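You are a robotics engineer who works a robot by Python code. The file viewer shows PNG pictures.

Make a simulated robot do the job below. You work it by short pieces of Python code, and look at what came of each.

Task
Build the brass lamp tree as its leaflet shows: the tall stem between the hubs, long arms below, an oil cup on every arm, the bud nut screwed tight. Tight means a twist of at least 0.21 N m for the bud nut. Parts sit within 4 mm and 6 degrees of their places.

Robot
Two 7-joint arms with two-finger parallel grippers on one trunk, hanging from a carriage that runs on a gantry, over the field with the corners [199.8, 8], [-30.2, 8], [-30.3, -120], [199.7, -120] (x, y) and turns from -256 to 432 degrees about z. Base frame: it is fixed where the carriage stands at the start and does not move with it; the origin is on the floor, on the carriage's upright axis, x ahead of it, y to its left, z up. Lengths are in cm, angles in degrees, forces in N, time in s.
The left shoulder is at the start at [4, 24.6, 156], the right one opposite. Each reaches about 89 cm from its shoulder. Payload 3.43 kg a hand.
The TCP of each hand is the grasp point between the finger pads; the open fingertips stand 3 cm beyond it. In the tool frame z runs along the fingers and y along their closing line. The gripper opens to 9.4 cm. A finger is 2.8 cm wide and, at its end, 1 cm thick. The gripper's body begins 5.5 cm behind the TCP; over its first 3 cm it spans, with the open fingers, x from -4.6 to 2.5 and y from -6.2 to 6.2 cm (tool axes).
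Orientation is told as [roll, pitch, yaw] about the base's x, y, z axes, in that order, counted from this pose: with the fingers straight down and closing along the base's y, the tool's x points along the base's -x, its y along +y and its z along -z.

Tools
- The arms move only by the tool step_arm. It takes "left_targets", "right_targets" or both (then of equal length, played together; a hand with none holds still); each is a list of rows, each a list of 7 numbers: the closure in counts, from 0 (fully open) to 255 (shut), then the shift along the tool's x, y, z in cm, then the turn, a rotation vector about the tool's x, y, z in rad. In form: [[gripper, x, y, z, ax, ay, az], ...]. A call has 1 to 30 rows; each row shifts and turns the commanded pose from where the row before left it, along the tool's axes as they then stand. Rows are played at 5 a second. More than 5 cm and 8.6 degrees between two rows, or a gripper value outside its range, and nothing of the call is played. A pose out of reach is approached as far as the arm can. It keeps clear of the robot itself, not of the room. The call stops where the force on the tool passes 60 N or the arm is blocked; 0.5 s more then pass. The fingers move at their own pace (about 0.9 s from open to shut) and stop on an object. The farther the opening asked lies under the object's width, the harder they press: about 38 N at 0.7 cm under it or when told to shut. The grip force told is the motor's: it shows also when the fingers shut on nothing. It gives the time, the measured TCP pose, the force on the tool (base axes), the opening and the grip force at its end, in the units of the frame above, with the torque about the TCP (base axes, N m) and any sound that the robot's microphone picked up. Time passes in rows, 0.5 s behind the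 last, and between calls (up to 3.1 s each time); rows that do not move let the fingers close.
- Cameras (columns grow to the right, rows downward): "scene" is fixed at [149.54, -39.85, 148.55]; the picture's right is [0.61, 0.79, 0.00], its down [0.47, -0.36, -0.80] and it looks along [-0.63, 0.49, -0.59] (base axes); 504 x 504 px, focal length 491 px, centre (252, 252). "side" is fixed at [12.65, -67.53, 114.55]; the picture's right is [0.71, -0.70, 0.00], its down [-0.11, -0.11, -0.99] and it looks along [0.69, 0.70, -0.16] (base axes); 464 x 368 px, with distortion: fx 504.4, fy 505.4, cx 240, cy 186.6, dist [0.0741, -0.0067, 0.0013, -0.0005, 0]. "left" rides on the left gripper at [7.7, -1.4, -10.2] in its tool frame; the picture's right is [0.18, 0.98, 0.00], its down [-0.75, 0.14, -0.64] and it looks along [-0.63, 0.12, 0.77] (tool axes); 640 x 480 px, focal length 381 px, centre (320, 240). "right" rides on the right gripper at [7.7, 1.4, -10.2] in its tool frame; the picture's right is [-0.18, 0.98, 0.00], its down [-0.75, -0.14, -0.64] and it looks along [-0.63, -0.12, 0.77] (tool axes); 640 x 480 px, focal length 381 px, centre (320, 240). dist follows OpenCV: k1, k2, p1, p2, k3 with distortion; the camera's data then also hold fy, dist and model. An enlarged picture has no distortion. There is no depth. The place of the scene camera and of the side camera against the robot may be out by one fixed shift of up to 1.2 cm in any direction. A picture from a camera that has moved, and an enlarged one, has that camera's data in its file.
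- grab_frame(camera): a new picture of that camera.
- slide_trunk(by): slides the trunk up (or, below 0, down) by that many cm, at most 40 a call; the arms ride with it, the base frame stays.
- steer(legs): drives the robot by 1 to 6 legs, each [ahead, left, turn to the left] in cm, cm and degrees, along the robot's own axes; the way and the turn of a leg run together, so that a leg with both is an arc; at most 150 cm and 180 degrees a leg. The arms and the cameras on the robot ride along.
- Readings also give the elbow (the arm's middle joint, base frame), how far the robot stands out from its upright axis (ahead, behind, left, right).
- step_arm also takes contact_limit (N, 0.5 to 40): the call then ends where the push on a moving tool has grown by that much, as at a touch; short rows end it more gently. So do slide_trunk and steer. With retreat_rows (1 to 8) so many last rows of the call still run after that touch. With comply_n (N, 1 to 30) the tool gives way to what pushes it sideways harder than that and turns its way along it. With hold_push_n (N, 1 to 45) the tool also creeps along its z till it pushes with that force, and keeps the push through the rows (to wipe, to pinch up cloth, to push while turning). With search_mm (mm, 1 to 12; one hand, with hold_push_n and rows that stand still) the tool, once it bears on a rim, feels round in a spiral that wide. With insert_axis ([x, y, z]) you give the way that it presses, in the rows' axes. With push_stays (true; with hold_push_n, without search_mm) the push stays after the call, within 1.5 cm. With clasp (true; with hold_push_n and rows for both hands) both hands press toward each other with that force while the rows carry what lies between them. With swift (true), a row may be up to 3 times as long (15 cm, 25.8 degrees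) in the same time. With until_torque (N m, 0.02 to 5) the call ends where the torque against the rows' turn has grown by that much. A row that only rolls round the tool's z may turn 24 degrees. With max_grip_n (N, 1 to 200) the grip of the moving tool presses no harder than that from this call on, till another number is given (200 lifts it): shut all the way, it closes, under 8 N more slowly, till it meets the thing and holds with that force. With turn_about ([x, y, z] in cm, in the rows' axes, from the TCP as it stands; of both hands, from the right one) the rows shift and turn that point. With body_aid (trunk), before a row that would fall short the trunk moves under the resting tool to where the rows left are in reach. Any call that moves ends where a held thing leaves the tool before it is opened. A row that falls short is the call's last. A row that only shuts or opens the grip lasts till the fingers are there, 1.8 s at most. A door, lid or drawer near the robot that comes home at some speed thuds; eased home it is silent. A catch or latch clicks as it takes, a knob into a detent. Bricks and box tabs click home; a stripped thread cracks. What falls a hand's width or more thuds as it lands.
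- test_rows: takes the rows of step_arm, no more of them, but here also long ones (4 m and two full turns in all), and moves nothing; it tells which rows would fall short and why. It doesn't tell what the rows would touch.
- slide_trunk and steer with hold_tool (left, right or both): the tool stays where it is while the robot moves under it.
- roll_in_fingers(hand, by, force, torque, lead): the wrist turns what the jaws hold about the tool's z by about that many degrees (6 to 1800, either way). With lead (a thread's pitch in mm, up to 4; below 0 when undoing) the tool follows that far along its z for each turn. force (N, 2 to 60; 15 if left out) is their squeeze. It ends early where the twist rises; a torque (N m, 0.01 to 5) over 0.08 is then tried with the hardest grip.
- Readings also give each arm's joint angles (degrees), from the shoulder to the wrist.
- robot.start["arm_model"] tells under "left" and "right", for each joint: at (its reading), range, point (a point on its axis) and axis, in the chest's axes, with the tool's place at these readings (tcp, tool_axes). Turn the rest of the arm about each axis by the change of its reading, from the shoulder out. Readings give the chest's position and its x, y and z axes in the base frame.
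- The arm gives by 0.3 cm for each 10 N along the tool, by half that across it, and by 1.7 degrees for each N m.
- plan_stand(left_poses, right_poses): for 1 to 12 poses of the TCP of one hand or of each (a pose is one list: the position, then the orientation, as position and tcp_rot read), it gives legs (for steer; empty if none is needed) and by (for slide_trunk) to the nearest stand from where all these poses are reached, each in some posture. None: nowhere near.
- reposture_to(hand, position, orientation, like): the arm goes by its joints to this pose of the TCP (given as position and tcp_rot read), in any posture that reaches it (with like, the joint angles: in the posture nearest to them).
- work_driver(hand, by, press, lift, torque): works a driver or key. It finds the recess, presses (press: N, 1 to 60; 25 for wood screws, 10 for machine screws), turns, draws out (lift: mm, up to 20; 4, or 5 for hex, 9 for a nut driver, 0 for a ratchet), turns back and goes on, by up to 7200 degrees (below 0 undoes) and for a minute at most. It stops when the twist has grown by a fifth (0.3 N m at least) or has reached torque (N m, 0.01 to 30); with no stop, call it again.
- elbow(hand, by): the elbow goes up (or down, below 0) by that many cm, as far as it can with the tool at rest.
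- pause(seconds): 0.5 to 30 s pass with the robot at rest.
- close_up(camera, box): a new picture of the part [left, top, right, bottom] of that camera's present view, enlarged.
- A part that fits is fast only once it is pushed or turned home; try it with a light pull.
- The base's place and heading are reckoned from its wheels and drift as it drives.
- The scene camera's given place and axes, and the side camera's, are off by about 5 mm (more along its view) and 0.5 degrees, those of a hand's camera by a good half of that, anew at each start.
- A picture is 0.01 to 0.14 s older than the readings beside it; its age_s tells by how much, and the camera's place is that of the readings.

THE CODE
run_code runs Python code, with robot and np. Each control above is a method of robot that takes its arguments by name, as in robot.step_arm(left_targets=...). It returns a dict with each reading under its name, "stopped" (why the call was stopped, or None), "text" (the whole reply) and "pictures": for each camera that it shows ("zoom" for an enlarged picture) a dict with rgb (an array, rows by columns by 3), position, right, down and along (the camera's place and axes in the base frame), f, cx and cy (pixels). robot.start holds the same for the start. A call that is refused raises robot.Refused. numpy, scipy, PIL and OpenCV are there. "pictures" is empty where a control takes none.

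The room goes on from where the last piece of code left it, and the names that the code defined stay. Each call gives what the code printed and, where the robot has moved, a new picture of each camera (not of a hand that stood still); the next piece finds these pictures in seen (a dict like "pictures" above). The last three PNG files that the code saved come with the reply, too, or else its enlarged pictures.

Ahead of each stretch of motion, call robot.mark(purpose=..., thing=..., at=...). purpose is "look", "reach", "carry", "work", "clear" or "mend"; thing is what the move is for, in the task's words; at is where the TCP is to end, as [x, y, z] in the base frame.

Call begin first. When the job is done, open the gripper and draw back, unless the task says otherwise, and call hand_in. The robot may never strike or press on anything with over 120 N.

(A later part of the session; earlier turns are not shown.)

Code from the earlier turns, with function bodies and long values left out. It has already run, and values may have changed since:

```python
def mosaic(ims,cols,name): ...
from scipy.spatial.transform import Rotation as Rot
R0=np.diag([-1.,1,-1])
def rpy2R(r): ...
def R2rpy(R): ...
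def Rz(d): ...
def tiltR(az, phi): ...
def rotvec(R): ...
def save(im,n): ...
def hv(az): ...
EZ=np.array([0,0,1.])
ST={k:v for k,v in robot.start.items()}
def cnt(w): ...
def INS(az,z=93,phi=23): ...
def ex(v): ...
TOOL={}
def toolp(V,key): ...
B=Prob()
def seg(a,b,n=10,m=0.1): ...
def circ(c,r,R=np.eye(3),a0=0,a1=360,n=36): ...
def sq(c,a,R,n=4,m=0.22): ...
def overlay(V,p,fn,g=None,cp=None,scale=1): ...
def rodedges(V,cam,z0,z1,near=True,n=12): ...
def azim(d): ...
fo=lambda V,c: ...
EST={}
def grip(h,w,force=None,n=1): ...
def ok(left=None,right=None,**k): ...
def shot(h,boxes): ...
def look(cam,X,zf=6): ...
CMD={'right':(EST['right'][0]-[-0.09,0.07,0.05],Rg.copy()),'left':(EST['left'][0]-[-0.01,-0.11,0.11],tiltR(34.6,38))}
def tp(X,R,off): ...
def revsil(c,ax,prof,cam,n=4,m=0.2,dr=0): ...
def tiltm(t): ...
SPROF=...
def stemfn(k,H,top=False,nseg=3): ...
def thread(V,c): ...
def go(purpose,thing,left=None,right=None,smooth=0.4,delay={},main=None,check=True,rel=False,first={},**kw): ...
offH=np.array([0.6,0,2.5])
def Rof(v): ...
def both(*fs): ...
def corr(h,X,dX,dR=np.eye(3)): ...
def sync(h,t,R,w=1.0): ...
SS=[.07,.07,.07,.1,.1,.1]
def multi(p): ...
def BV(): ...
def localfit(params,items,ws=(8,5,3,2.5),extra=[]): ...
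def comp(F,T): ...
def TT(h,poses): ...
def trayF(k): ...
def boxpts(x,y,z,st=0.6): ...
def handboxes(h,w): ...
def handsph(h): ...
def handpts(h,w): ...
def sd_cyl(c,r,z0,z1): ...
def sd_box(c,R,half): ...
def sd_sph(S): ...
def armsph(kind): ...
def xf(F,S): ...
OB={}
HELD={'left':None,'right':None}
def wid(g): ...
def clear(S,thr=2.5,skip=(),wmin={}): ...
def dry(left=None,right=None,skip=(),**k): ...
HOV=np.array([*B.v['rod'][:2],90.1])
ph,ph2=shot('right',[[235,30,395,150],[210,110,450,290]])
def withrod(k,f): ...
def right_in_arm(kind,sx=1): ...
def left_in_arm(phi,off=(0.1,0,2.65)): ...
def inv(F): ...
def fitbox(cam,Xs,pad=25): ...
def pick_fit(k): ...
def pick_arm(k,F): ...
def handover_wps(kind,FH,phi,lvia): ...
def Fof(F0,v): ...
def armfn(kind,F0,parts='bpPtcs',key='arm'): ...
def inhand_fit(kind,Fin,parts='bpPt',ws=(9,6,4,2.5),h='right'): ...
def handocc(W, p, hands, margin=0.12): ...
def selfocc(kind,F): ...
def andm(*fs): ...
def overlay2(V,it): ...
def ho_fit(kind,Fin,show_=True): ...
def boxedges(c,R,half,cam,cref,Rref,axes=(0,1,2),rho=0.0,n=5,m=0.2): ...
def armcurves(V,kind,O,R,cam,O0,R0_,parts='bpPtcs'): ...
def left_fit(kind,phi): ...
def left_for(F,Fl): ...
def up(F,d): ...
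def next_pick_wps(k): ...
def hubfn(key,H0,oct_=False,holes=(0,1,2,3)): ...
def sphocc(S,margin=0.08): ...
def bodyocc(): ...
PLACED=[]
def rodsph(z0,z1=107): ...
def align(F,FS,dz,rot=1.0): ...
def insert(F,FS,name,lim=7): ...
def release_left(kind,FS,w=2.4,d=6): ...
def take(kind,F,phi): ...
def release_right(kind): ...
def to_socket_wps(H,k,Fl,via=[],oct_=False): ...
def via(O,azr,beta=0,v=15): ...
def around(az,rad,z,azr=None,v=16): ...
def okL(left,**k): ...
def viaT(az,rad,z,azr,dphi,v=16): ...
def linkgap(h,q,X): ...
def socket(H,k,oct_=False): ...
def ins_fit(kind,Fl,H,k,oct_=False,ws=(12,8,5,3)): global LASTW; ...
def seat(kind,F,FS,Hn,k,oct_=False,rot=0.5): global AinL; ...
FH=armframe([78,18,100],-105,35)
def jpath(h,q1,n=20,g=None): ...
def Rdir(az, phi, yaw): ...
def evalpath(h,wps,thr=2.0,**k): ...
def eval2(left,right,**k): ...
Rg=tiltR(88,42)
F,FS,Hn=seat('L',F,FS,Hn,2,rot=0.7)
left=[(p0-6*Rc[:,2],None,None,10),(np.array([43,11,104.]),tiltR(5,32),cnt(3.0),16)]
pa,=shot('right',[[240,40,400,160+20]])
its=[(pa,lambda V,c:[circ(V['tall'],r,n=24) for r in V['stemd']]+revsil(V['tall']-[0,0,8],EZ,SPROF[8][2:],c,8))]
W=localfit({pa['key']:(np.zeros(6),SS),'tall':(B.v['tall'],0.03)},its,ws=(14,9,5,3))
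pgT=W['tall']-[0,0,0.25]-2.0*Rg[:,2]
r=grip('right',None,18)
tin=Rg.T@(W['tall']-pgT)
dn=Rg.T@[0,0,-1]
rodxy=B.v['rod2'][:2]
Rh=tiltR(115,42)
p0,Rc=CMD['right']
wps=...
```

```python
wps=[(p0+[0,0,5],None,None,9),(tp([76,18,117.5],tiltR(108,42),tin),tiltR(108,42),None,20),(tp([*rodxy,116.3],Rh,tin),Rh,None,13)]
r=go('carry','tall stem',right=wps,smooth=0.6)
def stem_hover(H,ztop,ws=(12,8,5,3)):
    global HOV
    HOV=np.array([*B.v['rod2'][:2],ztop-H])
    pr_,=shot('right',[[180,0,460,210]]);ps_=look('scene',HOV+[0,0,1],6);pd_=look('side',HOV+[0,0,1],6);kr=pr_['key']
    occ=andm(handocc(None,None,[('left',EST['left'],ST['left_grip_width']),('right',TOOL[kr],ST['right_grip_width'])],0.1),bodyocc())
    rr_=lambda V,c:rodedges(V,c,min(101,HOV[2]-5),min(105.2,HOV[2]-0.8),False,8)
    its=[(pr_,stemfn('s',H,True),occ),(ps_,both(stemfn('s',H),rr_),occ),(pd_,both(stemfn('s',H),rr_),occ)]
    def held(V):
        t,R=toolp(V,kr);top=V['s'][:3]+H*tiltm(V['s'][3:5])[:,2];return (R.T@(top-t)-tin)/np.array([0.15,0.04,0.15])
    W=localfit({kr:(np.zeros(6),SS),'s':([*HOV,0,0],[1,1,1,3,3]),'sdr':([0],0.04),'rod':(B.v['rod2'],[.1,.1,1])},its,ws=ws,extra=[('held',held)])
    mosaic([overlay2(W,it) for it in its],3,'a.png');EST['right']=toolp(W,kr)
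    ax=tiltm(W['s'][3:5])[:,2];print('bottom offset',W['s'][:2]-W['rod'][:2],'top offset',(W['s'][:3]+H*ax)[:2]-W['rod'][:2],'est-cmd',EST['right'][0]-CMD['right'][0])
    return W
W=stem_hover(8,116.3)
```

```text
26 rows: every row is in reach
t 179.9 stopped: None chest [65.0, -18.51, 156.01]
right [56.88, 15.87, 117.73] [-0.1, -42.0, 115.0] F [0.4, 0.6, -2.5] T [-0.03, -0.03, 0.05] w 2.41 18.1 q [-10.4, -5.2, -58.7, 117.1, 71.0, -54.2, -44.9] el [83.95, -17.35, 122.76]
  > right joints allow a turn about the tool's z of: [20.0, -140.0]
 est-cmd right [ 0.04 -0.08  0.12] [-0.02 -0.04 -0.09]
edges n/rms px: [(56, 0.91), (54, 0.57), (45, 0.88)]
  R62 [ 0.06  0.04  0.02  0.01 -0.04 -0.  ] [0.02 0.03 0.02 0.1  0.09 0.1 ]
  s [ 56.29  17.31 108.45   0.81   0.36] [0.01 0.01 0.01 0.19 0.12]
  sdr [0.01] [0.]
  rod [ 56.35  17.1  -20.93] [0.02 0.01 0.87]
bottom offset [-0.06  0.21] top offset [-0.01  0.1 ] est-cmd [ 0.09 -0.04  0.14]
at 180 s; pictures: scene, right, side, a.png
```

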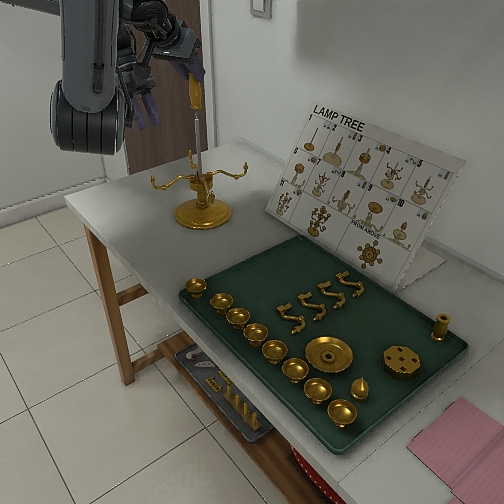

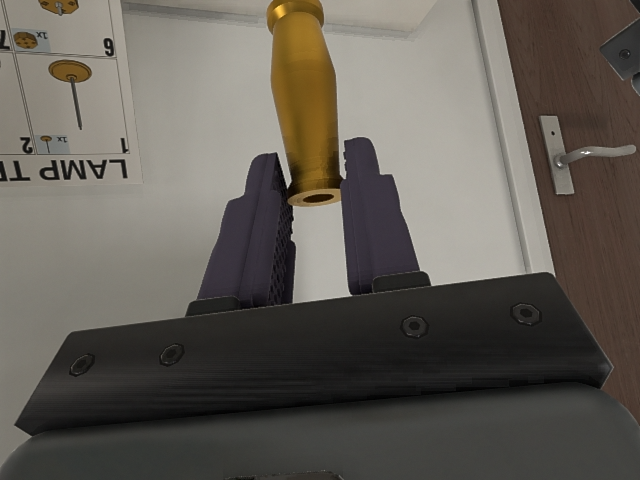

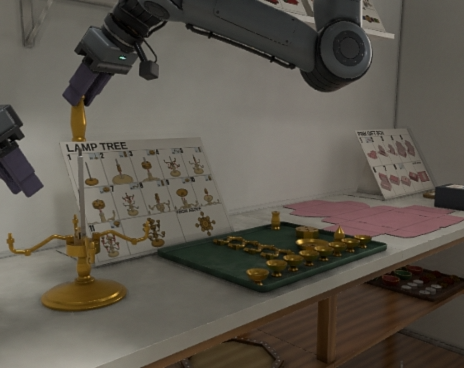

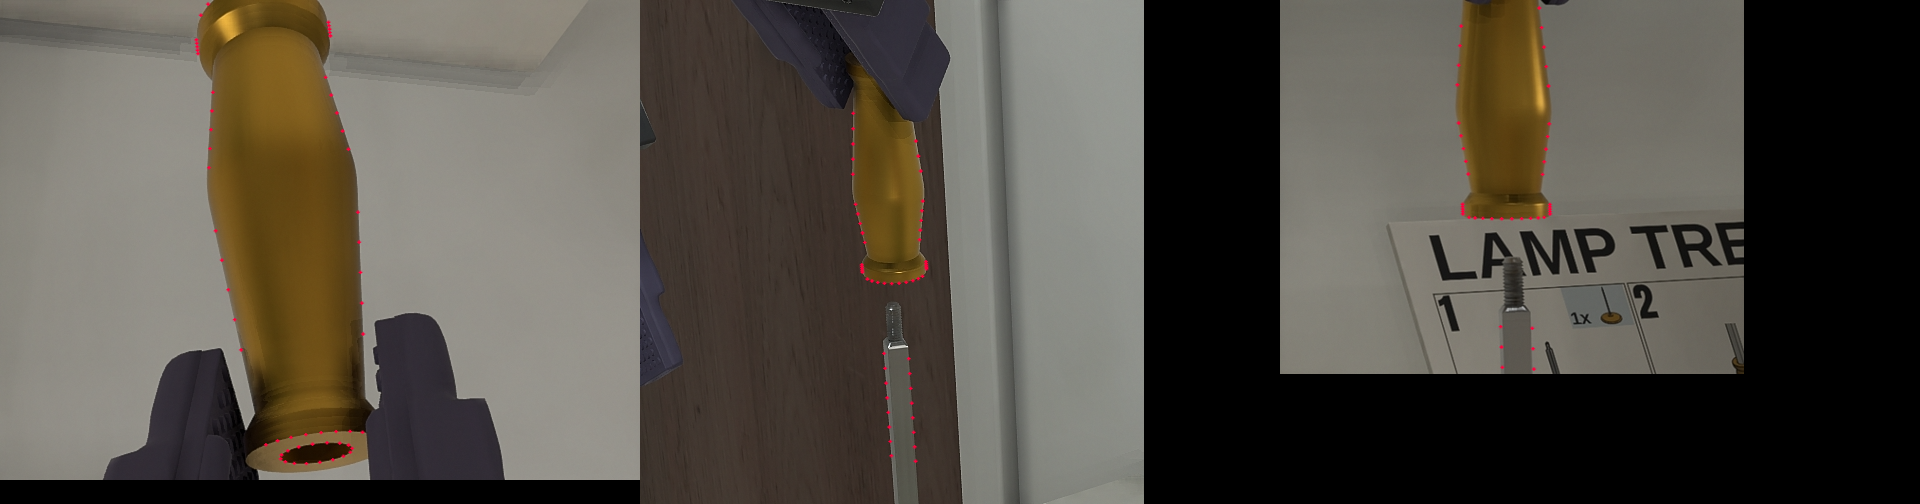

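```python
def stem_down(W,zseat,name,lim=5):
    sync('right',EST['right'][0],CMD['right'][1],1.0)
    c=W['s'][:3];dR=ex(-0.8*np.array([*W['s'][3:5],0]));tgt=np.array([*(0.5*(W['rod'][:2]+B.v['rod2'][:2])),107.5])
    p,R=corr('right',c,tgt-c,dR)
    r=go('carry',name,right=[(p,R,None,2.5),(p-[0,0,107.5-zseat+0.35],R,None,6)],contact_limit=lim)
    print('bottom now at',107.5-(p[2]-EST['right'][0][2]));return r
r=stem_down(W,90.13,'tall stem')
```

```text
19 rows: every row is in reach
t 188.4 stopped: stopped in row 19 (right hand): the force on the tool changed by as much as was asked; the commanded pose now lies on the row's line, as far along as the tool got chest [65.0, -18.51, 155.99]
right [56.86, 15.77, 99.44] [0.0, -41.3, 114.7] F [-0.2, 0.4, 0.1] T [-0.04, -0.04, 0.01] w 2.41 17.9 q [-13.5, 0.3, -48.6, 90.7, 32.5, -36.3, -5.8] el [87.57, -18.49, 122.55]
  > right joints allow a turn about the tool's z of: [30.0, -340.0]
  > stopped in row 19 (right hand): the force on the tool changed by as much as was asked; the commanded pose now lies on the row's line, as far along as the tool got
 est-cmd right [-0.12 -0.02  0.01] [ 0.01 -0.02 -0.3 ]
bottom now at 90.15499481063846
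at 188 s; pictures: scene, right, side
```

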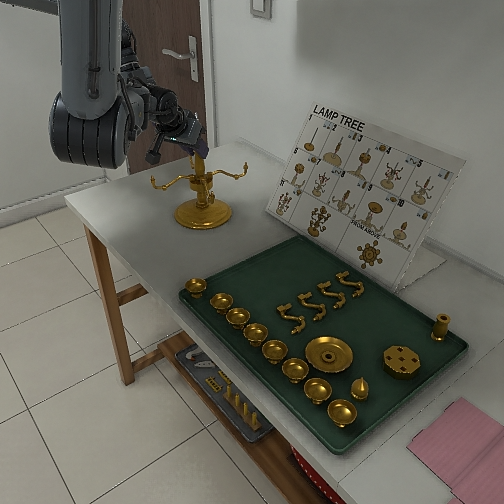

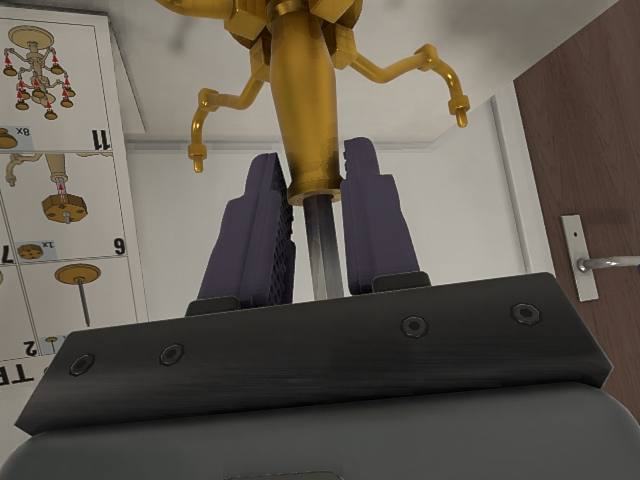

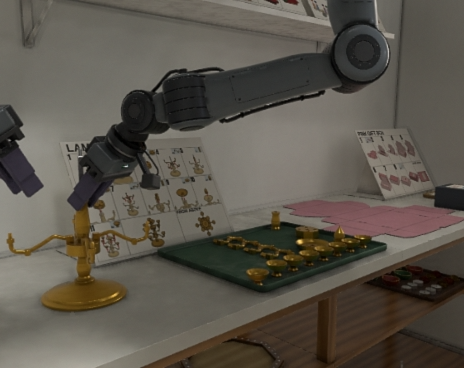

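```python
p0,Rc=CMD['right'];HELD['right']=None;OB['tallp']=sd_cyl(B.v['rod2'],1.3,90,98.15)
r=go('clear','tall stem',right=[(p0-7*Rc[:,2],None,None,12)],first={'right':4.4})
V=BV();Rg=tiltR(45+V['oct'][3],44);pg=tp(V['oct'][:3]-[0,0,0.8],Rg,offH);print(V['oct'])
wps=[(np.array([88,8,101.]),tiltR(80,43),cnt(7.3),22),(pg-9*Rg[:,2]+[0,0,1.5],Rg,None,20),(pg-4*Rg[:,2],Rg,None,8)]
dry(right=wps+[(pg,Rg,None,5)],smooth=0.6)
```

```text
6 rows: every row is in reach
t 190.2 stopped: None chest [65.01, -18.51, 155.99]
right [58.97, 11.39, 104.67] [0.1, -41.3, 114.7] F [0.0, -0.6, -1.0] T [-0.01, -0.01, -0.01] w 4.44 0.1 q [-20.0, 4.7, -52.9, 105.4, 41.9, -40.4, -14.3] el [90.17, -22.28, 123.42]
  > right joints allow a turn about the tool's z of: [50.0, -360.0]
 est-cmd right [ 0.08 -0.12 -0.03] [-0.07  0.06 -0.27]
[120.9   15.81  82.3   -0.13]
25 rows: every row is in reach
clearances: [((0.25, 24), ('r', 'fing', 'table')), ((0.37, 27), ('r', 'fing', 'oct')), ((1.11, 27), ('r', 'body', 'bud')), ((1.42, 24), ('r', 'body', 'dish')), ((1.78, 22), ('r', 'fing', 'bud'))]
at 190 s; pictures: scene, right, side
```

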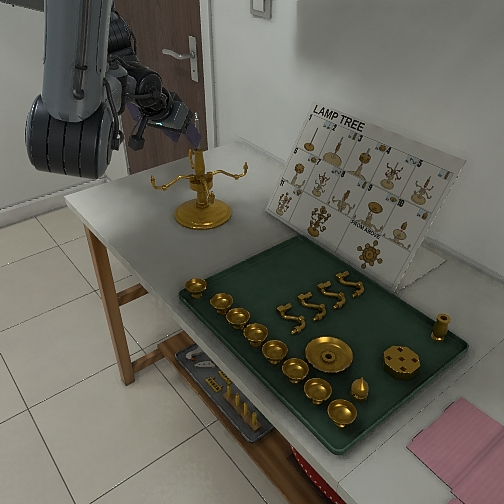

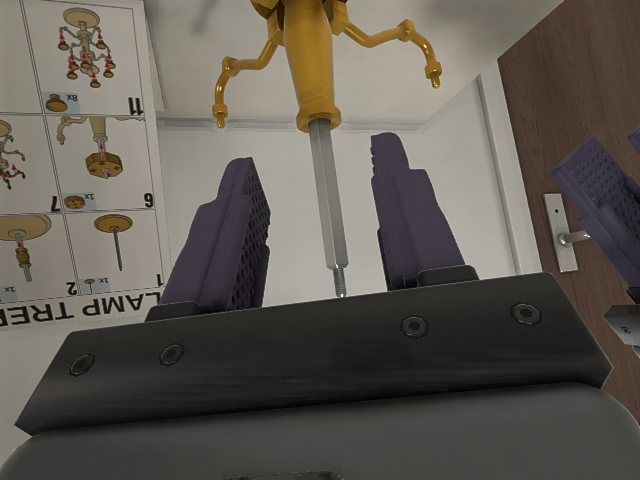

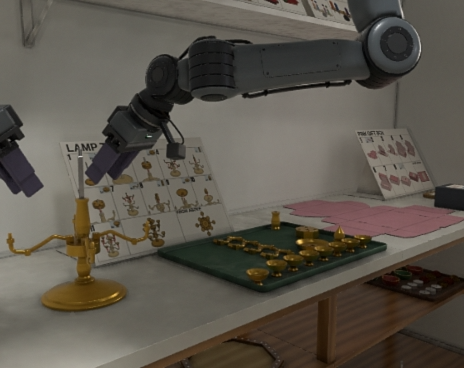

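```python
import inspect
r=go('reach','octagonal hub',right=wps,smooth=0.6)
print(r['text'][:900])
V=BV();print(V['oct'],V['octd'],V['hubd'])
```

```text
21 rows: every row is in reach
t 194.6 stopped: None chest [65.0, -18.5, 156.03]
right [118.03, 12.73, 86.51] [0.2, -43.9, 44.4] F [0.7, -0.6, -1.0] T [-0.01, -0.01, -0.03] w 7.22 0.0 q [-22.9, 26.8, -8.6, 67.9, 22.4, -22.5, 60.6] el [104.78, -20.33, 126.78]
  > right joints allow a turn about the tool's z of: [190.0, -340.0]
 est-cmd right [-0.06 -0.13  0.  ] [ 0.08  0.19 -0.27]
time: 194.6
left_position: [43.11, 10.92, 104.17]
left_tcp_rot: [0.0, -31.7, 5.2]
left_ft_force: [-0.1, 0.3, 0.1]
left_ft_torque: [-0.01, 0.02, 0.05]
left_grip_width: 3.0
left_finger_force: 0.0
left_joint angles: [3.6, 50.0, -34.8, 106.7, -61.1, -16.7, 17.4]
left_elbow: [14.89, -14.29, 133.02]
right_position: [118.03, 12.73, 86.51]
right_tcp_rot: [0.2, -43.9, 44.4]
right_ft_force: [0.7, -0.6, -1.0]
right_ft_torque: [-0.01, -0.01, -0.03]
right_grip_width: 7.22
right_finger_force: 0.0
right_joint angles: [-22.9, 26.8, -8.6, 67.9, 22.4, -22.5, 60.6]
right_elbow: [104.78, -20.33, 126.78]
right joints allow a turn about the tool's z of: [190.0, -340.0]
trunk travel left (down, up): [-71.3, 6.8]
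robot x, y, heading: [64.94, -18.15, 94.7]
stands out: [36.6, 13.2, 57.9, 60.6]
chest position: [65.0, -18.5, 156.03]
chest axes: [[-0.0806, 0.9967, 0.0001], [-0.9967, -0.0806, 0.0], [0.0, -0.0001, 1.0
[120.9   15.81  82.3   -0.13] [2.99] [2.92 0.86 2.2 ]
at 195 s; pictures: scene, right, side
```

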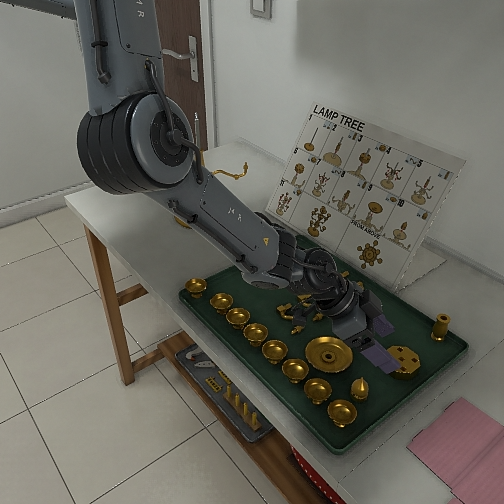

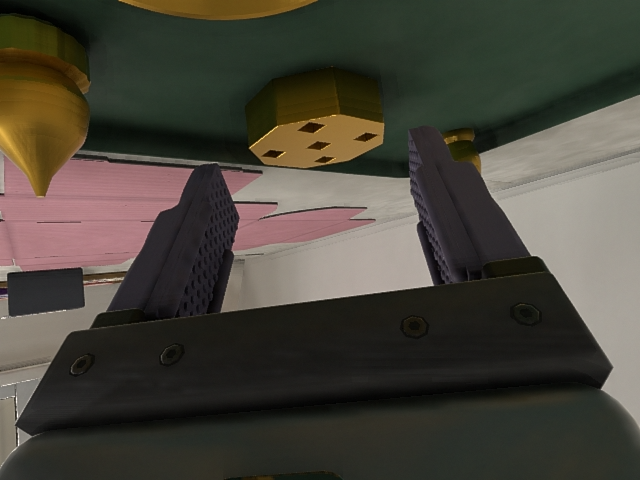

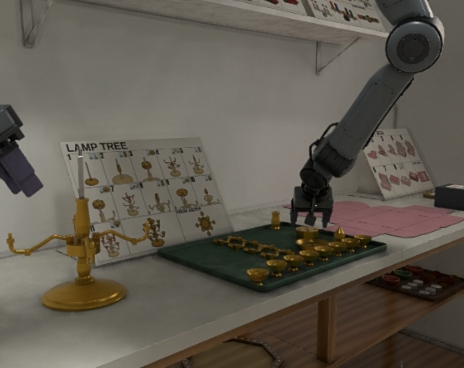

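```python
pr_,=shot('right',[[220,30,420,180]]);kr=pr_['key']
ps_=look('scene',V['oct'][:3],6)
occ=andm(handocc(None,None,[('right',TOOL[kr],ST['right_grip_width'])],0.1),bodyocc())
its=[(pr_,fo,occ),(ps_,fo,occ)]
W=localfit({kr:(np.zeros(6),SS),'oct':(V['oct'],[0.15,0.15,0.05,1.5])},its,ws=(12,8,5,3))
mosaic([overlay2(W,it) for it in its],2,'a.png')
t,R=toolp(W,kr);print(t,R2rpy(R),t-CMD['right'][0]); print(pr_['position'])
```

```text
edges n/rms px: [(120, 0.62), (88, 0.2)]
  R65 [-0.01 -0.04 -0.05 -0.05  0.04  0.  ] [0.03 0.04 0.04 0.08 0.08 0.1 ]
  oct [120.9   15.8   82.31  -0.18] [0.02 0.03 0.03 0.21]
[117.94  12.76  86.54] [  0.27 -43.86  44.41] [-0.06 -0.17 -0.05]
[107.9    5.07  88.68]
at 195 s; pictures: a.png
```

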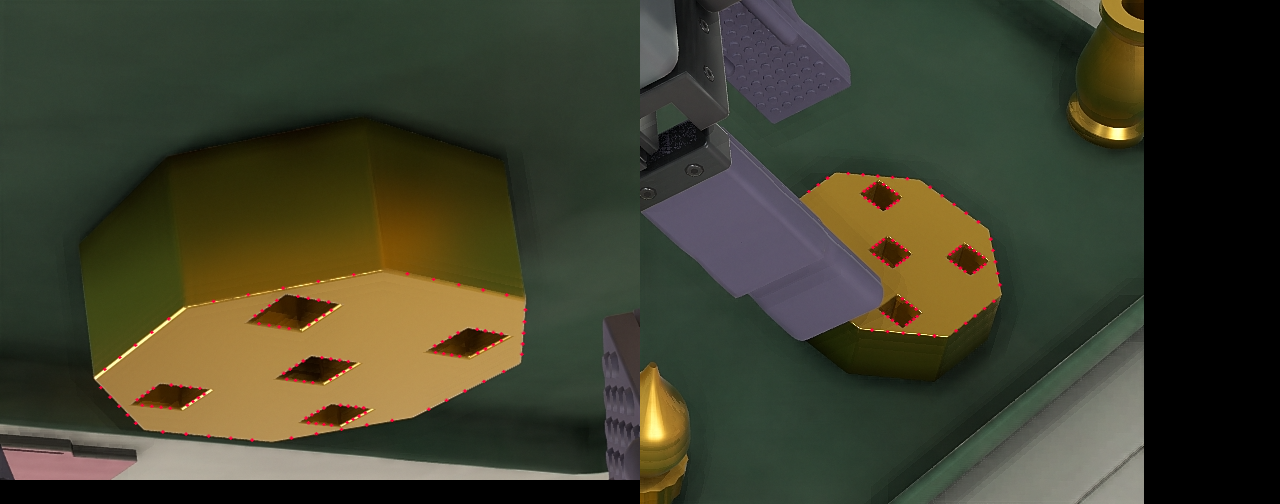

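```python
EST['right']=toolp(W,kr);Wo=W['oct'].copy()
Rg=tiltR(45+Wo[3],44);pg=tp(Wo[:3]-[0,0,0.8],Rg,offH)
dry(right=[(pg,Rg,None,5)],rel=True)
```

```text
7 rows: every row is in reach
clearances: [((0.27, 9), ('r', 'fing', 'table')), ((0.35, 6), ('r', 'fing', 'oct')), ((1.11, 6), ('r', 'body', 'bud')), ((1.43, 6), ('r', 'body', 'dish')), ((1.62, 0), ('r', 'fing', 'bud'))]
at 195 s; pictures: scene, side
```

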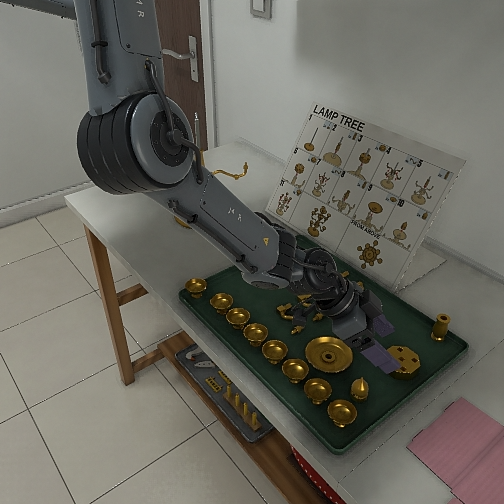

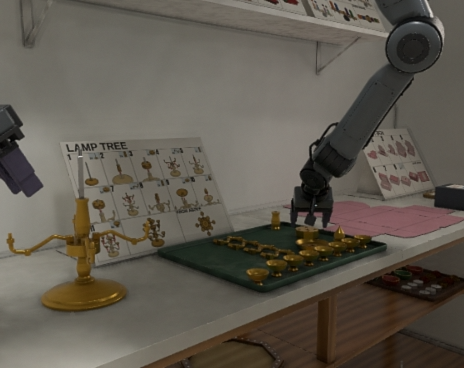

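```python
r=go('reach','octagonal hub',right=[(pg+[0,0,0.05],Rg,None,5)],rel=True)
r=grip('right',None,36)
OB.pop('oct')
pr_,=shot('right',[[200,50,480,260]]);kr=pr_['key']
ps_=look('scene',Wo[:3],6)
occ=andm(handocc(None,None,[('right',TOOL[kr],ST['right_grip_width'])],0.1),bodyocc())
H0=np.array([*Wo[:3],0,0,Wo[3]]);f=hubfn('h',H0,True)
its=[(pr_,f,occ),(ps_,f,occ)]
W=localfit({kr:(np.zeros(6),SS),'h':(H0,[0.15,0.15,0.05,0.3,0.3,1.5])},its,ws=(12,8,5,3))
mosaic([overlay2(W,it) for it in its],2,'a.png')
t,R=toolp(W,kr);HinR=comp(inv((t,R)),(W['h'][:3],Rof(W['h'])));print(HinR[0],t,R2rpy(R))
```

```text
7 rows: every row is in reach
t 196.4 stopped: None chest [65.0, -18.51, 156.03]
right [119.74, 14.86, 83.77] [0.4, -44.3, 44.8] F [0.7, -0.1, 0.7] T [0.0, 0.0, 0.03] w 7.22 0.0 q [-14.2, 25.6, -9.5, 53.6, 19.8, -15.5, 61.2] el [103.57, -15.56, 125.39]
  > right joints allow a turn about the tool's z of: [260.0, -350.0]
 est-cmd right [-0.34 -0.21 -0.05] [ 0.48  0.25 -0.02]
t 197.4 stopped: None chest [65.0, -18.51, 156.03]
right [119.73, 14.83, 83.76] [0.1, -44.4, 44.6] F [-0.2, 0.4, 0.4] T [-0.06, -0.03, -0.03] w 5.96 38.3 q [-14.2, 25.4, -9.4, 53.6, 20.0, -15.8, 61.1] el [103.63, -15.85, 125.48]
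  > right joints allow a turn about the tool's z of: [260.0, -350.0]
 est-cmd right [-0.29 -0.19 -0.1 ] [ 0.39  0.03 -0.42]
edges n/rms px: [(131, 0.81), (59, 0.45)]
  R67 [-0.   -0.09  0.   -0.01  0.02  0.  ] [0.03 0.04 0.04 0.09 0.09 0.1 ]
  h [120.85  15.83  82.27   0.01  -0.11  -0.52] [0.02 0.03 0.03 0.14 0.14 0.3 ]
[-0.07 -0.03  2.12] [119.75  14.78  83.74] [  0.15 -44.38  44.56]
at 197 s; pictures: scene, right, side, a.png
```

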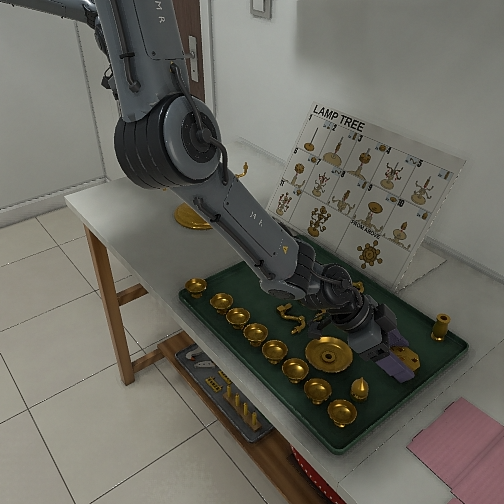

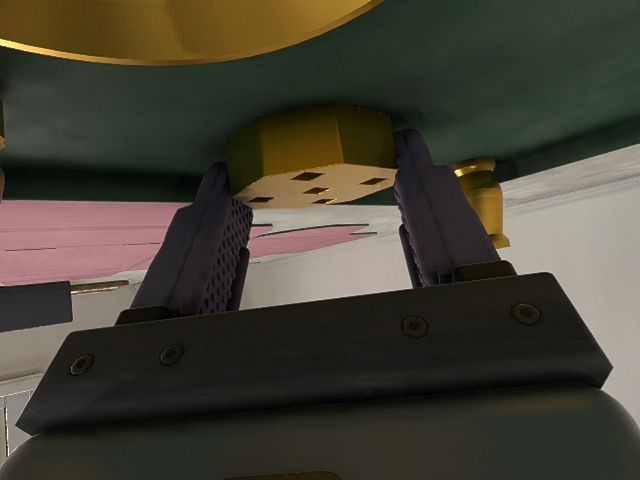

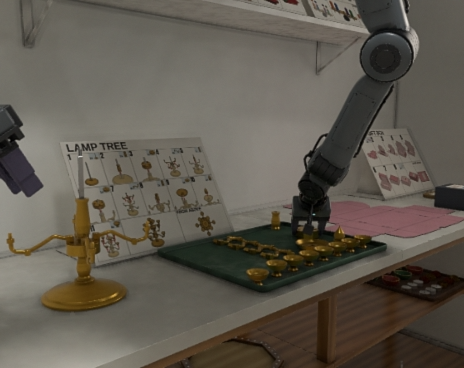

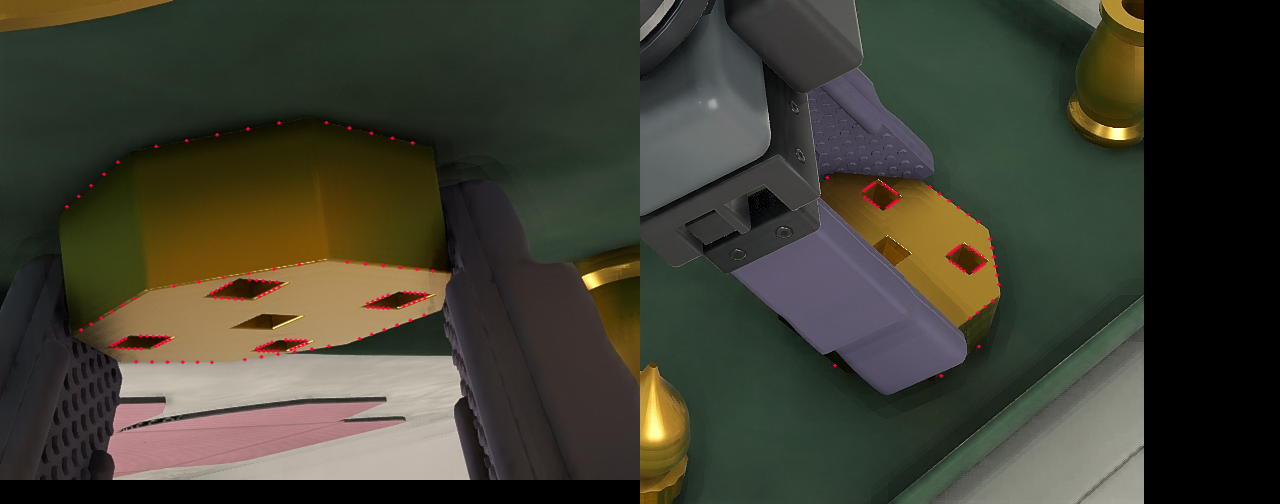

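```python
rod=B.v['rod2'];print(rod)
FH=(np.array([rod[0],rod[1],110.25]),Rz(rod[2]+90))
ph,Rh=comp(FH,inv(HinR));print(ph,R2rpy(Rh))
Hq=np.array([[*(3.0*hv(a))[:2],z,0.25] for a in range(0,360,30) for z in(-0.2,-1.8)]);HELD['right']=xf(HinR,Hq)
p0,R0=CMD['right']
wps=[(p0+[0,0,1.5],R0,None,6),(p0+[-1,0,7],R0,None,14),(np.array([76,16.5,111.5]),tiltR(100,44),None,24),(ph+[2.5,0,1.0],Rh,None,16),(ph,Rh,None,6)]
dry(right=wps,smooth=0.6)
```

```text
[ 56.31  17.12 -20.19]
Traceback (most recent call last):
  File "code105", line 2, in <module>
    FH=(np.array([rod[0],rod[1],110.25]),Rz(rod[2]+90))
                                         ~~^^^^^^^^^^^
  File "code8", line 3, in Rz
    def Rz(d): return rod(np.array([0,0,1.]),np.radians(d))
                      ~~~^^^^^^^^^^^^^^^^^^^^^^^^^^^^^^^^^^
TypeError: 'numpy.ndarray' object is not callable
at 197 s; pictures: none, as the robot has not moved
```

```python
def rod(a,t): return Rot.from_rotvec(np.asarray(a,float)/np.linalg.norm(a)*t).as_matrix()
import types,dis
def gl(co):
    s={i.argval for i in dis.get_instructions(co) if i.opname in('LOAD_GLOBAL',)}
    for c in co.co_consts:
        if isinstance(c,types.CodeType): s|=gl(c)
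    return s
G=globals();used={}
for n,fn_ in list(G.items()):
    if isinstance(fn_,types.FunctionType) and fn_.__globals__ is G:
        for g_ in gl(fn_.__code__): used.setdefault(g_,[]).append(n)
import builtins
print('nonfunc globals used:',{k:v[:3] for k,v in used.items() if k in G and not callable(G[k]) and not isinstance(G[k],types.ModuleType)})
print('funcs:',sorted(k for k,v in G.items() if callable(v)))
RD=B.v['rod2']
FHub=(np.array([RD[0],RD[1],110.25]),Rz(RD[2]+90))
ph,Rh=comp(FHub,inv(HinR));print(ph,R2rpy(Rh))
Hq=np.array([[*(3.0*hv(a))[:2],z,0.25] for a in range(0,360,30) for z in(-0.2,-1.8)]);HELD['right']=xf(HinR,Hq)
p0,R0=CMD['right']
wps=[(p0+[0,0,1.5],R0,None,6),(p0+[-1,0,7],R0,None,14),(np.array([76,16.5,111.5]),tiltR(100,44),None,24),(ph+[2.5,0,1.0],Rh,None,16),(ph,Rh,None,6)]
dry(right=wps,smooth=0.6)
```

```text
nonfunc globals used: {'robot': ['zoom', 'upd', 'play'], 'LOG': ['zoom', 'play', 'shot'], 'R0': ['rpy2R', 'R2rpy'], '_M': ['fk', 'ik', 'best_ik'], 'ROD': ['key_poses', 'INS'], 'EZ': ['hand_frames', 'rodedges', 'profile'], 'ST': ['upd', 'pose', '_upd0'], 'EST': ['plan', 'play', '_upd1'], 'GRIP': ['plan', 'play', 'go'], 'CMD': ['plan', 'play', 'corr'], 'HD': ['to_start'], 'STAND': ['to_start'], 'rng': ['all_ik'], 'G': ['INS'], 'MREC': ['addrec', 'nommount'], 'FIX0': ['fixcam', 'campose', 'boxat'], 'MNT0': ['mount'], 'TOOL': ['toolp', 'addshot', 'shot'], 'B': ['own', 'seetool', 'lm'], 'RODG': ['rodedges', 'collar'], 'AinL': ['via', 'seat', 'viaT'], 'seen': ['boxat'], 'SPROF': ['stemfn'], 'HOV': ['stemfn', 'hubside', 'hubfit'], 'pl_': ['hubfit'], 'pr_': ['hubfit'], 'pr2': ['hubfit'], 'pd_': ['hubfit'], 'ps_': ['hubfit'], 'HREF': ['boxedges'], 'RTRAY': ['trayR', 'trayfn'], 'ARM0': ['trayfn'], 'pairs': ['multi'], 'SHAPE': ['BV', 'right_in_arm',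 'trayF'], '_hc': ['handpts'], 'OB': ['clear', 'pick_arm', 'release_left'], 'HELD': ['clear', 'pick_arm', 'release_right'], 'SS': ['pick_fit', 'ho_fit', 'left_fit'], 'HSIG': ['ins_fit'], 'PLACED': ['release_left', '_ins_fit'], 'cy': ['around', 'viaT'], 'cx': ['around', 'viaT'], 'tin': ['stem_hover']}
funcs: ['BV', 'Fof', 'INS', 'Local', 'Prob', 'R2rpy', 'Rdir', 'Rof', 'Rot', 'Rtool', 'Rv', 'Rz', 'Slerp', 'T', 'TL', 'TT', '_ins_fit', '_upd0', '_upd1', 'addrec', 'addshot', 'align', 'all_ik', 'andm', 'arc_leg', 'armcurves', 'armfn', 'armframe', 'armsph', 'around', 'azim', 'best_ik', 'bodyocc', 'both', 'boxat', 'boxedges', 'boxpts', 'cal', 'camR', 'campose', 'cat', 'chest', 'circ', 'clear', 'cnt', 'collar', 'comp', 'corr', 'cylsil', 'dry', 'edgefit', 'edgeres', 'eval2', 'evalpath', 'ex', 'f', 'fh', 'fitbox', 'fixcam', 'fk', 'fn', 'fo', 'frozen', 'fs_', 'gaussian_filter', 'gl', 'go', 'grip', 'hand_frames', 'handboxes', 'handocc', 'handover_wps', 'handpts', 'handsph', 'ho_fit', 'hover_pics', 'hubcurves', 'hubfit', 'hubfn', 'hubside', 'hubsil', 'hv', 'ik', 'inhand_fit', 'ins_fit', 'insert', 'inv', 'jpath', 'key_poses', 'least_squares', 'left_fit', 'left_for', 'left_in_arm', 'linkgap', 'lm', 'localfit', 'longrows', 'look', 'map_coordinates', 'mo', 'mosaic', 'mount', 'multi', 'next_pick_wps', 'nommount', 'notpurple', 'occ', 'ok', 'okL', 'onedge', 'onx', 'ony', 'onz', 'overlay', 'overlay2', 'own', 'pick_arm', 'pick_fit', 'pj', 'plan', 'planeview', 'play', 'pose', 'prep', 'profile', 'proj', 'ray', 'regshot', 'release_left', 'release_right', 'report', 'revsil', 'right_in_arm', 'rod', 'rodedges', 'rodsph', 'rotvec', 'rpy2R', 'rr_', 'sample', 'save', 'sd_box', 'sd_cyl', 'sd_sph', 'seat', 'seetool', 'seg', 'selfocc', 'shot', 'show', 'snap', 'socket', 'sphocc', 'sq', 'stem_down', 'stem_hover',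 'stemfn', 'sync', 'take', 'test', 'thread', 'tiltR', 'tiltm', 'to_socket_wps', 'to_start', 'toolest', 'toolp', 'topview', 'torows', 'tp', 'trayF', 'trayR', 'trayfn', 'tri', 'unit', 'up', 'upd', 'via', 'viaT', 'wid', 'withrod', 'xf', 'zoom']
[ 56.93  15.73 111.72] [  0.25 -44.29 114.83]
24 rows: every row is in reach
clearances: [((0.0, 0), ('r', 'held', 'table')), ((0.4, 0), ('r', 'fing', 'table')), ((1.31, 0), ('r', 'body', 'bud')), ((1.42, 21), ('r', 'held', 'rod')), ((1.54, 0), ('r', 'body', 'dish')), ((2.11, 21), ('r', 'fing', 'rod')), ((2.4, 0), ('r', 'fing', 'bud'))]
at 197 s; pictures: scene, side
```

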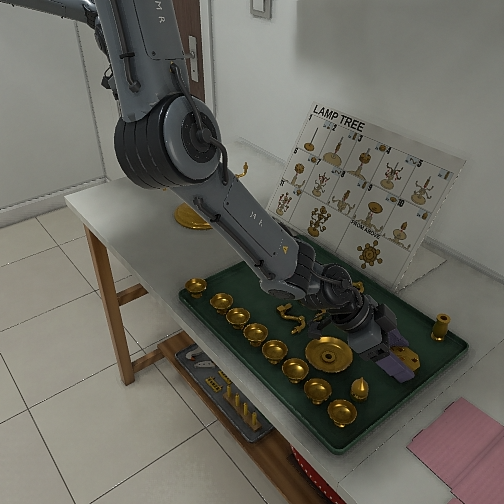

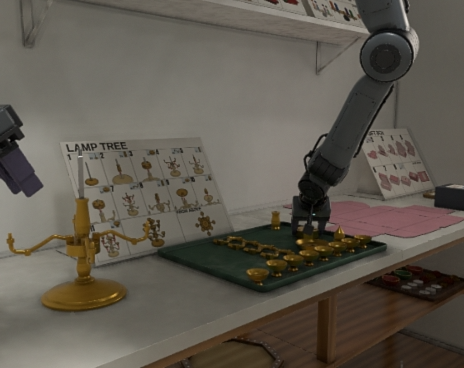

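```python
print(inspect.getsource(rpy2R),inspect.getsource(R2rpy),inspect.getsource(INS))
R0=np.diag([-1.,1,-1])
print(R2rpy(EST['right'][1]),ST['right_tcp_rot'],R2rpy(EST['left'][1]),ST['left_tcp_rot'], R2rpy(Rh))
RESERVED=set(used)
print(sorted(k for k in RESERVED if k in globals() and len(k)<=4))
print([ (k,used[k]) for k in ['f','fn','occ','T','fh','fo'] if k in used])
```

```text
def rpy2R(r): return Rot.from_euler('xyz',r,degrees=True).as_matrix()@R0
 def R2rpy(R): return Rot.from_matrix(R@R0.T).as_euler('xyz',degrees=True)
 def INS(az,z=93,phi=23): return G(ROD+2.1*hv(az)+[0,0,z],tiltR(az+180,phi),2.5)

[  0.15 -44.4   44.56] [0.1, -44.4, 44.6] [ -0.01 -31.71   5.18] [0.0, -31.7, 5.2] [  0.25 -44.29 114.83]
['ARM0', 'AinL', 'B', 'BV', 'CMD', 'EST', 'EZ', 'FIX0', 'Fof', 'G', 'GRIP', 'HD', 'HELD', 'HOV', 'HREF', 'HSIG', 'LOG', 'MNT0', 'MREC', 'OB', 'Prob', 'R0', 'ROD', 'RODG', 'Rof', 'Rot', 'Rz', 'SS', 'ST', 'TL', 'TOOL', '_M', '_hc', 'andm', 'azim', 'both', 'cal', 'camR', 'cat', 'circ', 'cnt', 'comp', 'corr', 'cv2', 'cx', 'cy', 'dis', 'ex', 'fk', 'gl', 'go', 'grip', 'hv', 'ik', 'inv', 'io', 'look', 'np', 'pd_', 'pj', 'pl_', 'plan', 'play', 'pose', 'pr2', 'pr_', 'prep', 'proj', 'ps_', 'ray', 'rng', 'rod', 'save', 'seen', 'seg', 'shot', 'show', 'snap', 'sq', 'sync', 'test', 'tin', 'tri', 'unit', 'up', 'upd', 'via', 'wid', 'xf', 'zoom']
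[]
at 197 s; pictures: none, as the robot has not moved
```

```python
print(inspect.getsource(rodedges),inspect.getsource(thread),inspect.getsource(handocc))
r=go('carry','octagonal hub',right=wps,smooth=0.6)
```

```text
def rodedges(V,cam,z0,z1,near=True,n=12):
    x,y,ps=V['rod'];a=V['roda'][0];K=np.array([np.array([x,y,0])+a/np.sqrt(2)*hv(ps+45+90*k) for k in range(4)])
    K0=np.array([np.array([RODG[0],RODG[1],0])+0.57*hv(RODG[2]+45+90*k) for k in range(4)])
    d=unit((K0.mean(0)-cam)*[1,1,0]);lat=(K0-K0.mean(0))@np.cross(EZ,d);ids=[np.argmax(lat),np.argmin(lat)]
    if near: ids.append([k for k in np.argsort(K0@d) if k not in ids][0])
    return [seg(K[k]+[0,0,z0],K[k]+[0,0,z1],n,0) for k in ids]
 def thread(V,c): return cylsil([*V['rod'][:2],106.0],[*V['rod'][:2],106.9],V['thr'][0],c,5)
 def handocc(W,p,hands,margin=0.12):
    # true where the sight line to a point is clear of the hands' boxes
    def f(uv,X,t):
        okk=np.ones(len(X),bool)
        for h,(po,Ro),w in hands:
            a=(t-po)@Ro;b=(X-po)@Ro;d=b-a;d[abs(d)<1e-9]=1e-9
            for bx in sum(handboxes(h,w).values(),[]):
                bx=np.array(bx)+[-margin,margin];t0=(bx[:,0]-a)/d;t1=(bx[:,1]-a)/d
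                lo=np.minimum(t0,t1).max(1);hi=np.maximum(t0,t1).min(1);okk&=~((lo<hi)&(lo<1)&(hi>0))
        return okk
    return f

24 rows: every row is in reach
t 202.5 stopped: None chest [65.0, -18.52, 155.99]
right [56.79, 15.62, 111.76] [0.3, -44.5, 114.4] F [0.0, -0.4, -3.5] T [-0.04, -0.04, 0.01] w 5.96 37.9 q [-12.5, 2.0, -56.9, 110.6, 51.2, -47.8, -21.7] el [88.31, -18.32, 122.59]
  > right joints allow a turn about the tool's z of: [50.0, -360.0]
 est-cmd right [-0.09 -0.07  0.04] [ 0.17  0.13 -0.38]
at 203 s; pictures: scene, right, side
```

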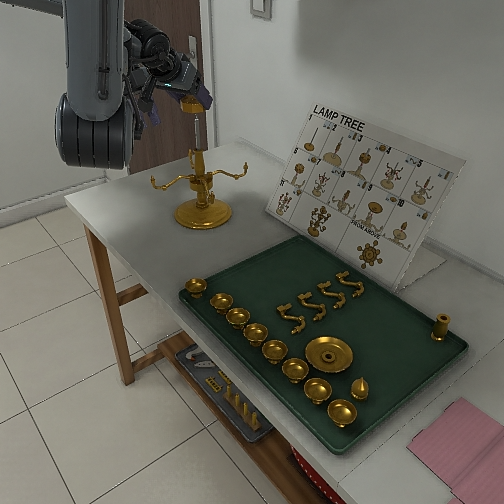

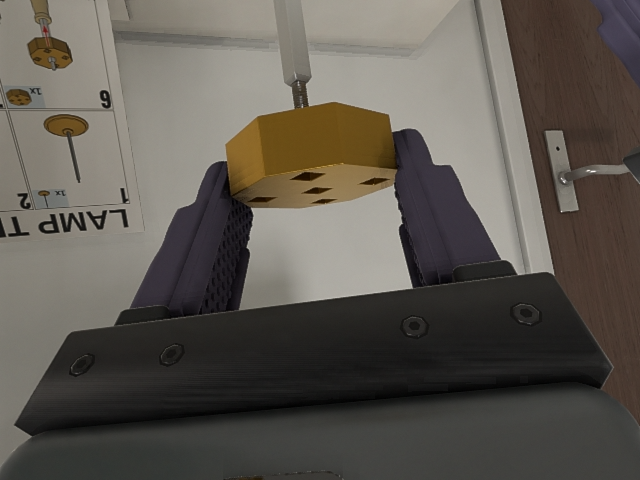

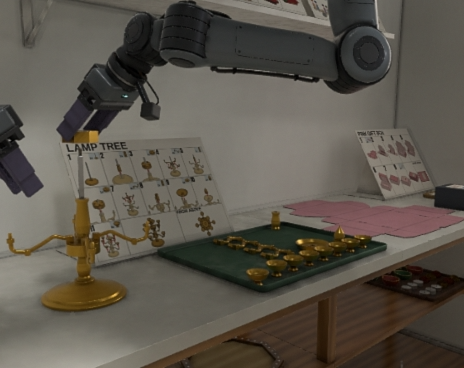

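```python
def oct_meas(ws=(12,8,5,3),zr=(101,105.2)):
    Fh=comp(EST['right'],HinR);a_=Fh[1];yaw=np.degrees(np.arctan2(a_[1,0],a_[0,0]))
    H0=np.array([*Fh[0],0,0,yaw])
    p1,=shot('right',[[180,0,460,220]]);p2=look('scene',Fh[0]-[0,0,3],6);p3=look('side',Fh[0]-[0,0,3],6);kr=p1['key']
    oc=andm(handocc(None,None,[('left',EST['left'],ST['left_grip_width']),('right',TOOL[kr],ST['right_grip_width'])],0.1),bodyocc())
    fh_=hubfn('h',H0,True)
    def vert(V,c):
        v=V['h'];R=Rof(v);a=azim(c-H0[:3]);K=[v[:3]+V['octd'][0]/np.cos(np.pi/8)*R@hv(22.5+45*k) for k in range(8)]
        return [seg(K[k],K[k]-2*R[:,2],5,0.2) for k in range(8) if np.cos(np.radians(H0[5]+22.5+45*k-a))>-0.1]
    def sidev(V,c):
        cs=fh_(V,c)[16:]
        return cs
    zb=H0[2]-2
    r1=lambda V,c:rodedges(V,c,zr[0],min(zr[1],zb-1.2),True,10)+(thread(V,c) if zb>107.8 else [])
    r2=lambda V,c:rodedges(V,c,zr[0],min(zr[1],zb-1.5),False,8)
    its=[(p1,both(fh_,r1,vert),oc),(p2,both(sidev,r2,vert),oc),(p3,both(sidev,r2,vert),oc)]
    def held(V):
        t,R=toolp(V,kr);F=comp(inv((t,R)),(V['h'][:3],Rof(V['h'])));return np.r_[(F[0]-HinR[0])/0.04,np.degrees(rotvec(F[1]@HinR[1].T))/0.4]
    W=localfit({kr:(np.zeros(6),SS),'h':(H0,[0.5,0.5,0.3,1,1,2]),'rod':(B.v['rod2'],[.1,.1,0.5])},its,ws=ws,extra=[('held',held)])
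    mosaic([overlay2(W,it) for it in its],3,'a.png');EST['right']=toolp(W,kr)
    R=Rof(W['h']);bot=W['h'][:3]-2*R[:,2]
    print('bottom offset',bot[:2]-W['rod'][:2],'z',bot[2],'tilt',W['h'][3:5],'yaw err',W['h'][5]-90-W['rod'][2],'est-cmd',EST['right'][0]-CMD['right'][0])
    return W
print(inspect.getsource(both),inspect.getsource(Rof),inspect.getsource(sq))
W=oct_meas()
```

```text
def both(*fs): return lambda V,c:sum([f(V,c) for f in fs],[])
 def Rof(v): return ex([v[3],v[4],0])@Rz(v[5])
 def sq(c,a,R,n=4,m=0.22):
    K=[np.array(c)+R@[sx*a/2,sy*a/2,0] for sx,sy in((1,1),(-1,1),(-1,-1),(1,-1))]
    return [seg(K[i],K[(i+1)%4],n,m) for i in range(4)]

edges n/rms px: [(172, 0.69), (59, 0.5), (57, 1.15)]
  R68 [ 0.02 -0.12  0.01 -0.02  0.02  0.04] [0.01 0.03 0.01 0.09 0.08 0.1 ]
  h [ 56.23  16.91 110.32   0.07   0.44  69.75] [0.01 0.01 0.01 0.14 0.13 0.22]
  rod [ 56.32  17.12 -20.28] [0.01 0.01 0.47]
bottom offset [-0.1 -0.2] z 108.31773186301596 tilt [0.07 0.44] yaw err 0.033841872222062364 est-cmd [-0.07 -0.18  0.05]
at 203 s; pictures: a.png
```

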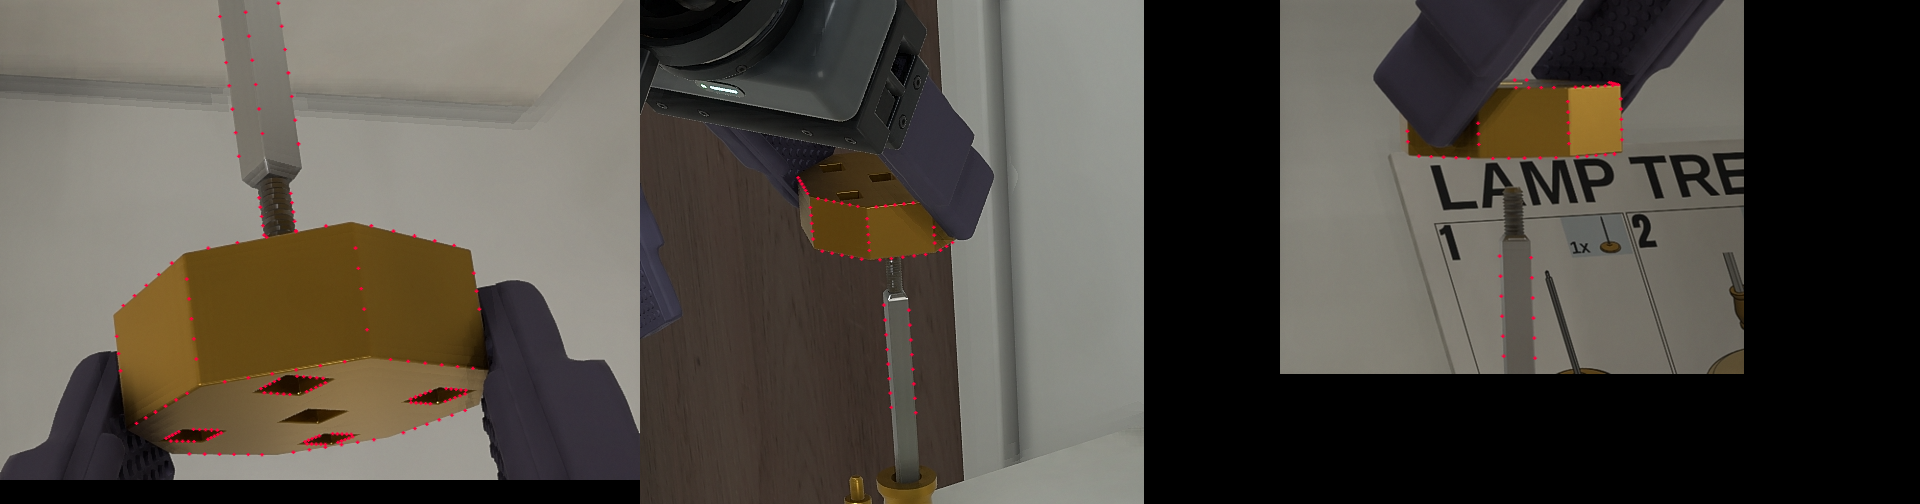

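```python
def oct_corr(W,z,k=1.0):
    R=Rof(W['h']);bot=W['h'][:3]-2*R[:,2];tgt=np.array([*W['rod'][:2],z])
    dR=ex(np.array([-0.8*W['h'][3],-0.8*W['h'][4],0.7*(RD[2]+90-W['h'][5])]))
    return corr('right',bot,(tgt-bot)*[k,k,1],dR)
sync('right',EST['right'][0],CMD['right'][1],1.0)
p,R=oct_corr(W,107.55)
r=go('carry','octagonal hub',right=[(p,R,None,2.0)])
W=oct_meas(ws=(8,5,3))
```

```text
4 rows: every row is in reach
t 203.6 stopped: None chest [65.01, -18.51, 155.99]
right [56.95, 15.85, 111.04] [-0.3, -44.5, 114.9] F [0.8, 0.6, -4.7] T [-0.03, -0.01, -0.01] w 5.96 37.7 q [-12.4, 2.2, -56.3, 109.2, 49.6, -46.9, -20.2] el [88.37, -17.92, 122.64]
  > right joints allow a turn about the tool's z of: [50.0, -360.0]
 est-cmd right [-0.05  0.17 -0.06] [ 0.44  0.09 -0.36]
edges n/rms px: [(167, 0.77), (59, 0.47), (60, 0.91)]
  R69 [ 0.03 -0.1  -0.02 -0.01  0.    0.04] [0.01 0.03 0.01 0.09 0.08 0.1 ]
  h [ 56.31  17.2  109.48   0.36  -0.06  69.65] [0.01 0.01 0.01 0.13 0.13 0.22]
  rod [ 56.31  17.12 -20.26] [0.01 0.01 0.46]
bottom offset [-0.    0.09] z 107.47816997884259 tilt [ 0.36 -0.06] yaw err -0.08859468401548654 est-cmd [-0.01  0.07 -0.08]
at 204 s; pictures: scene, right, side, a.png
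```

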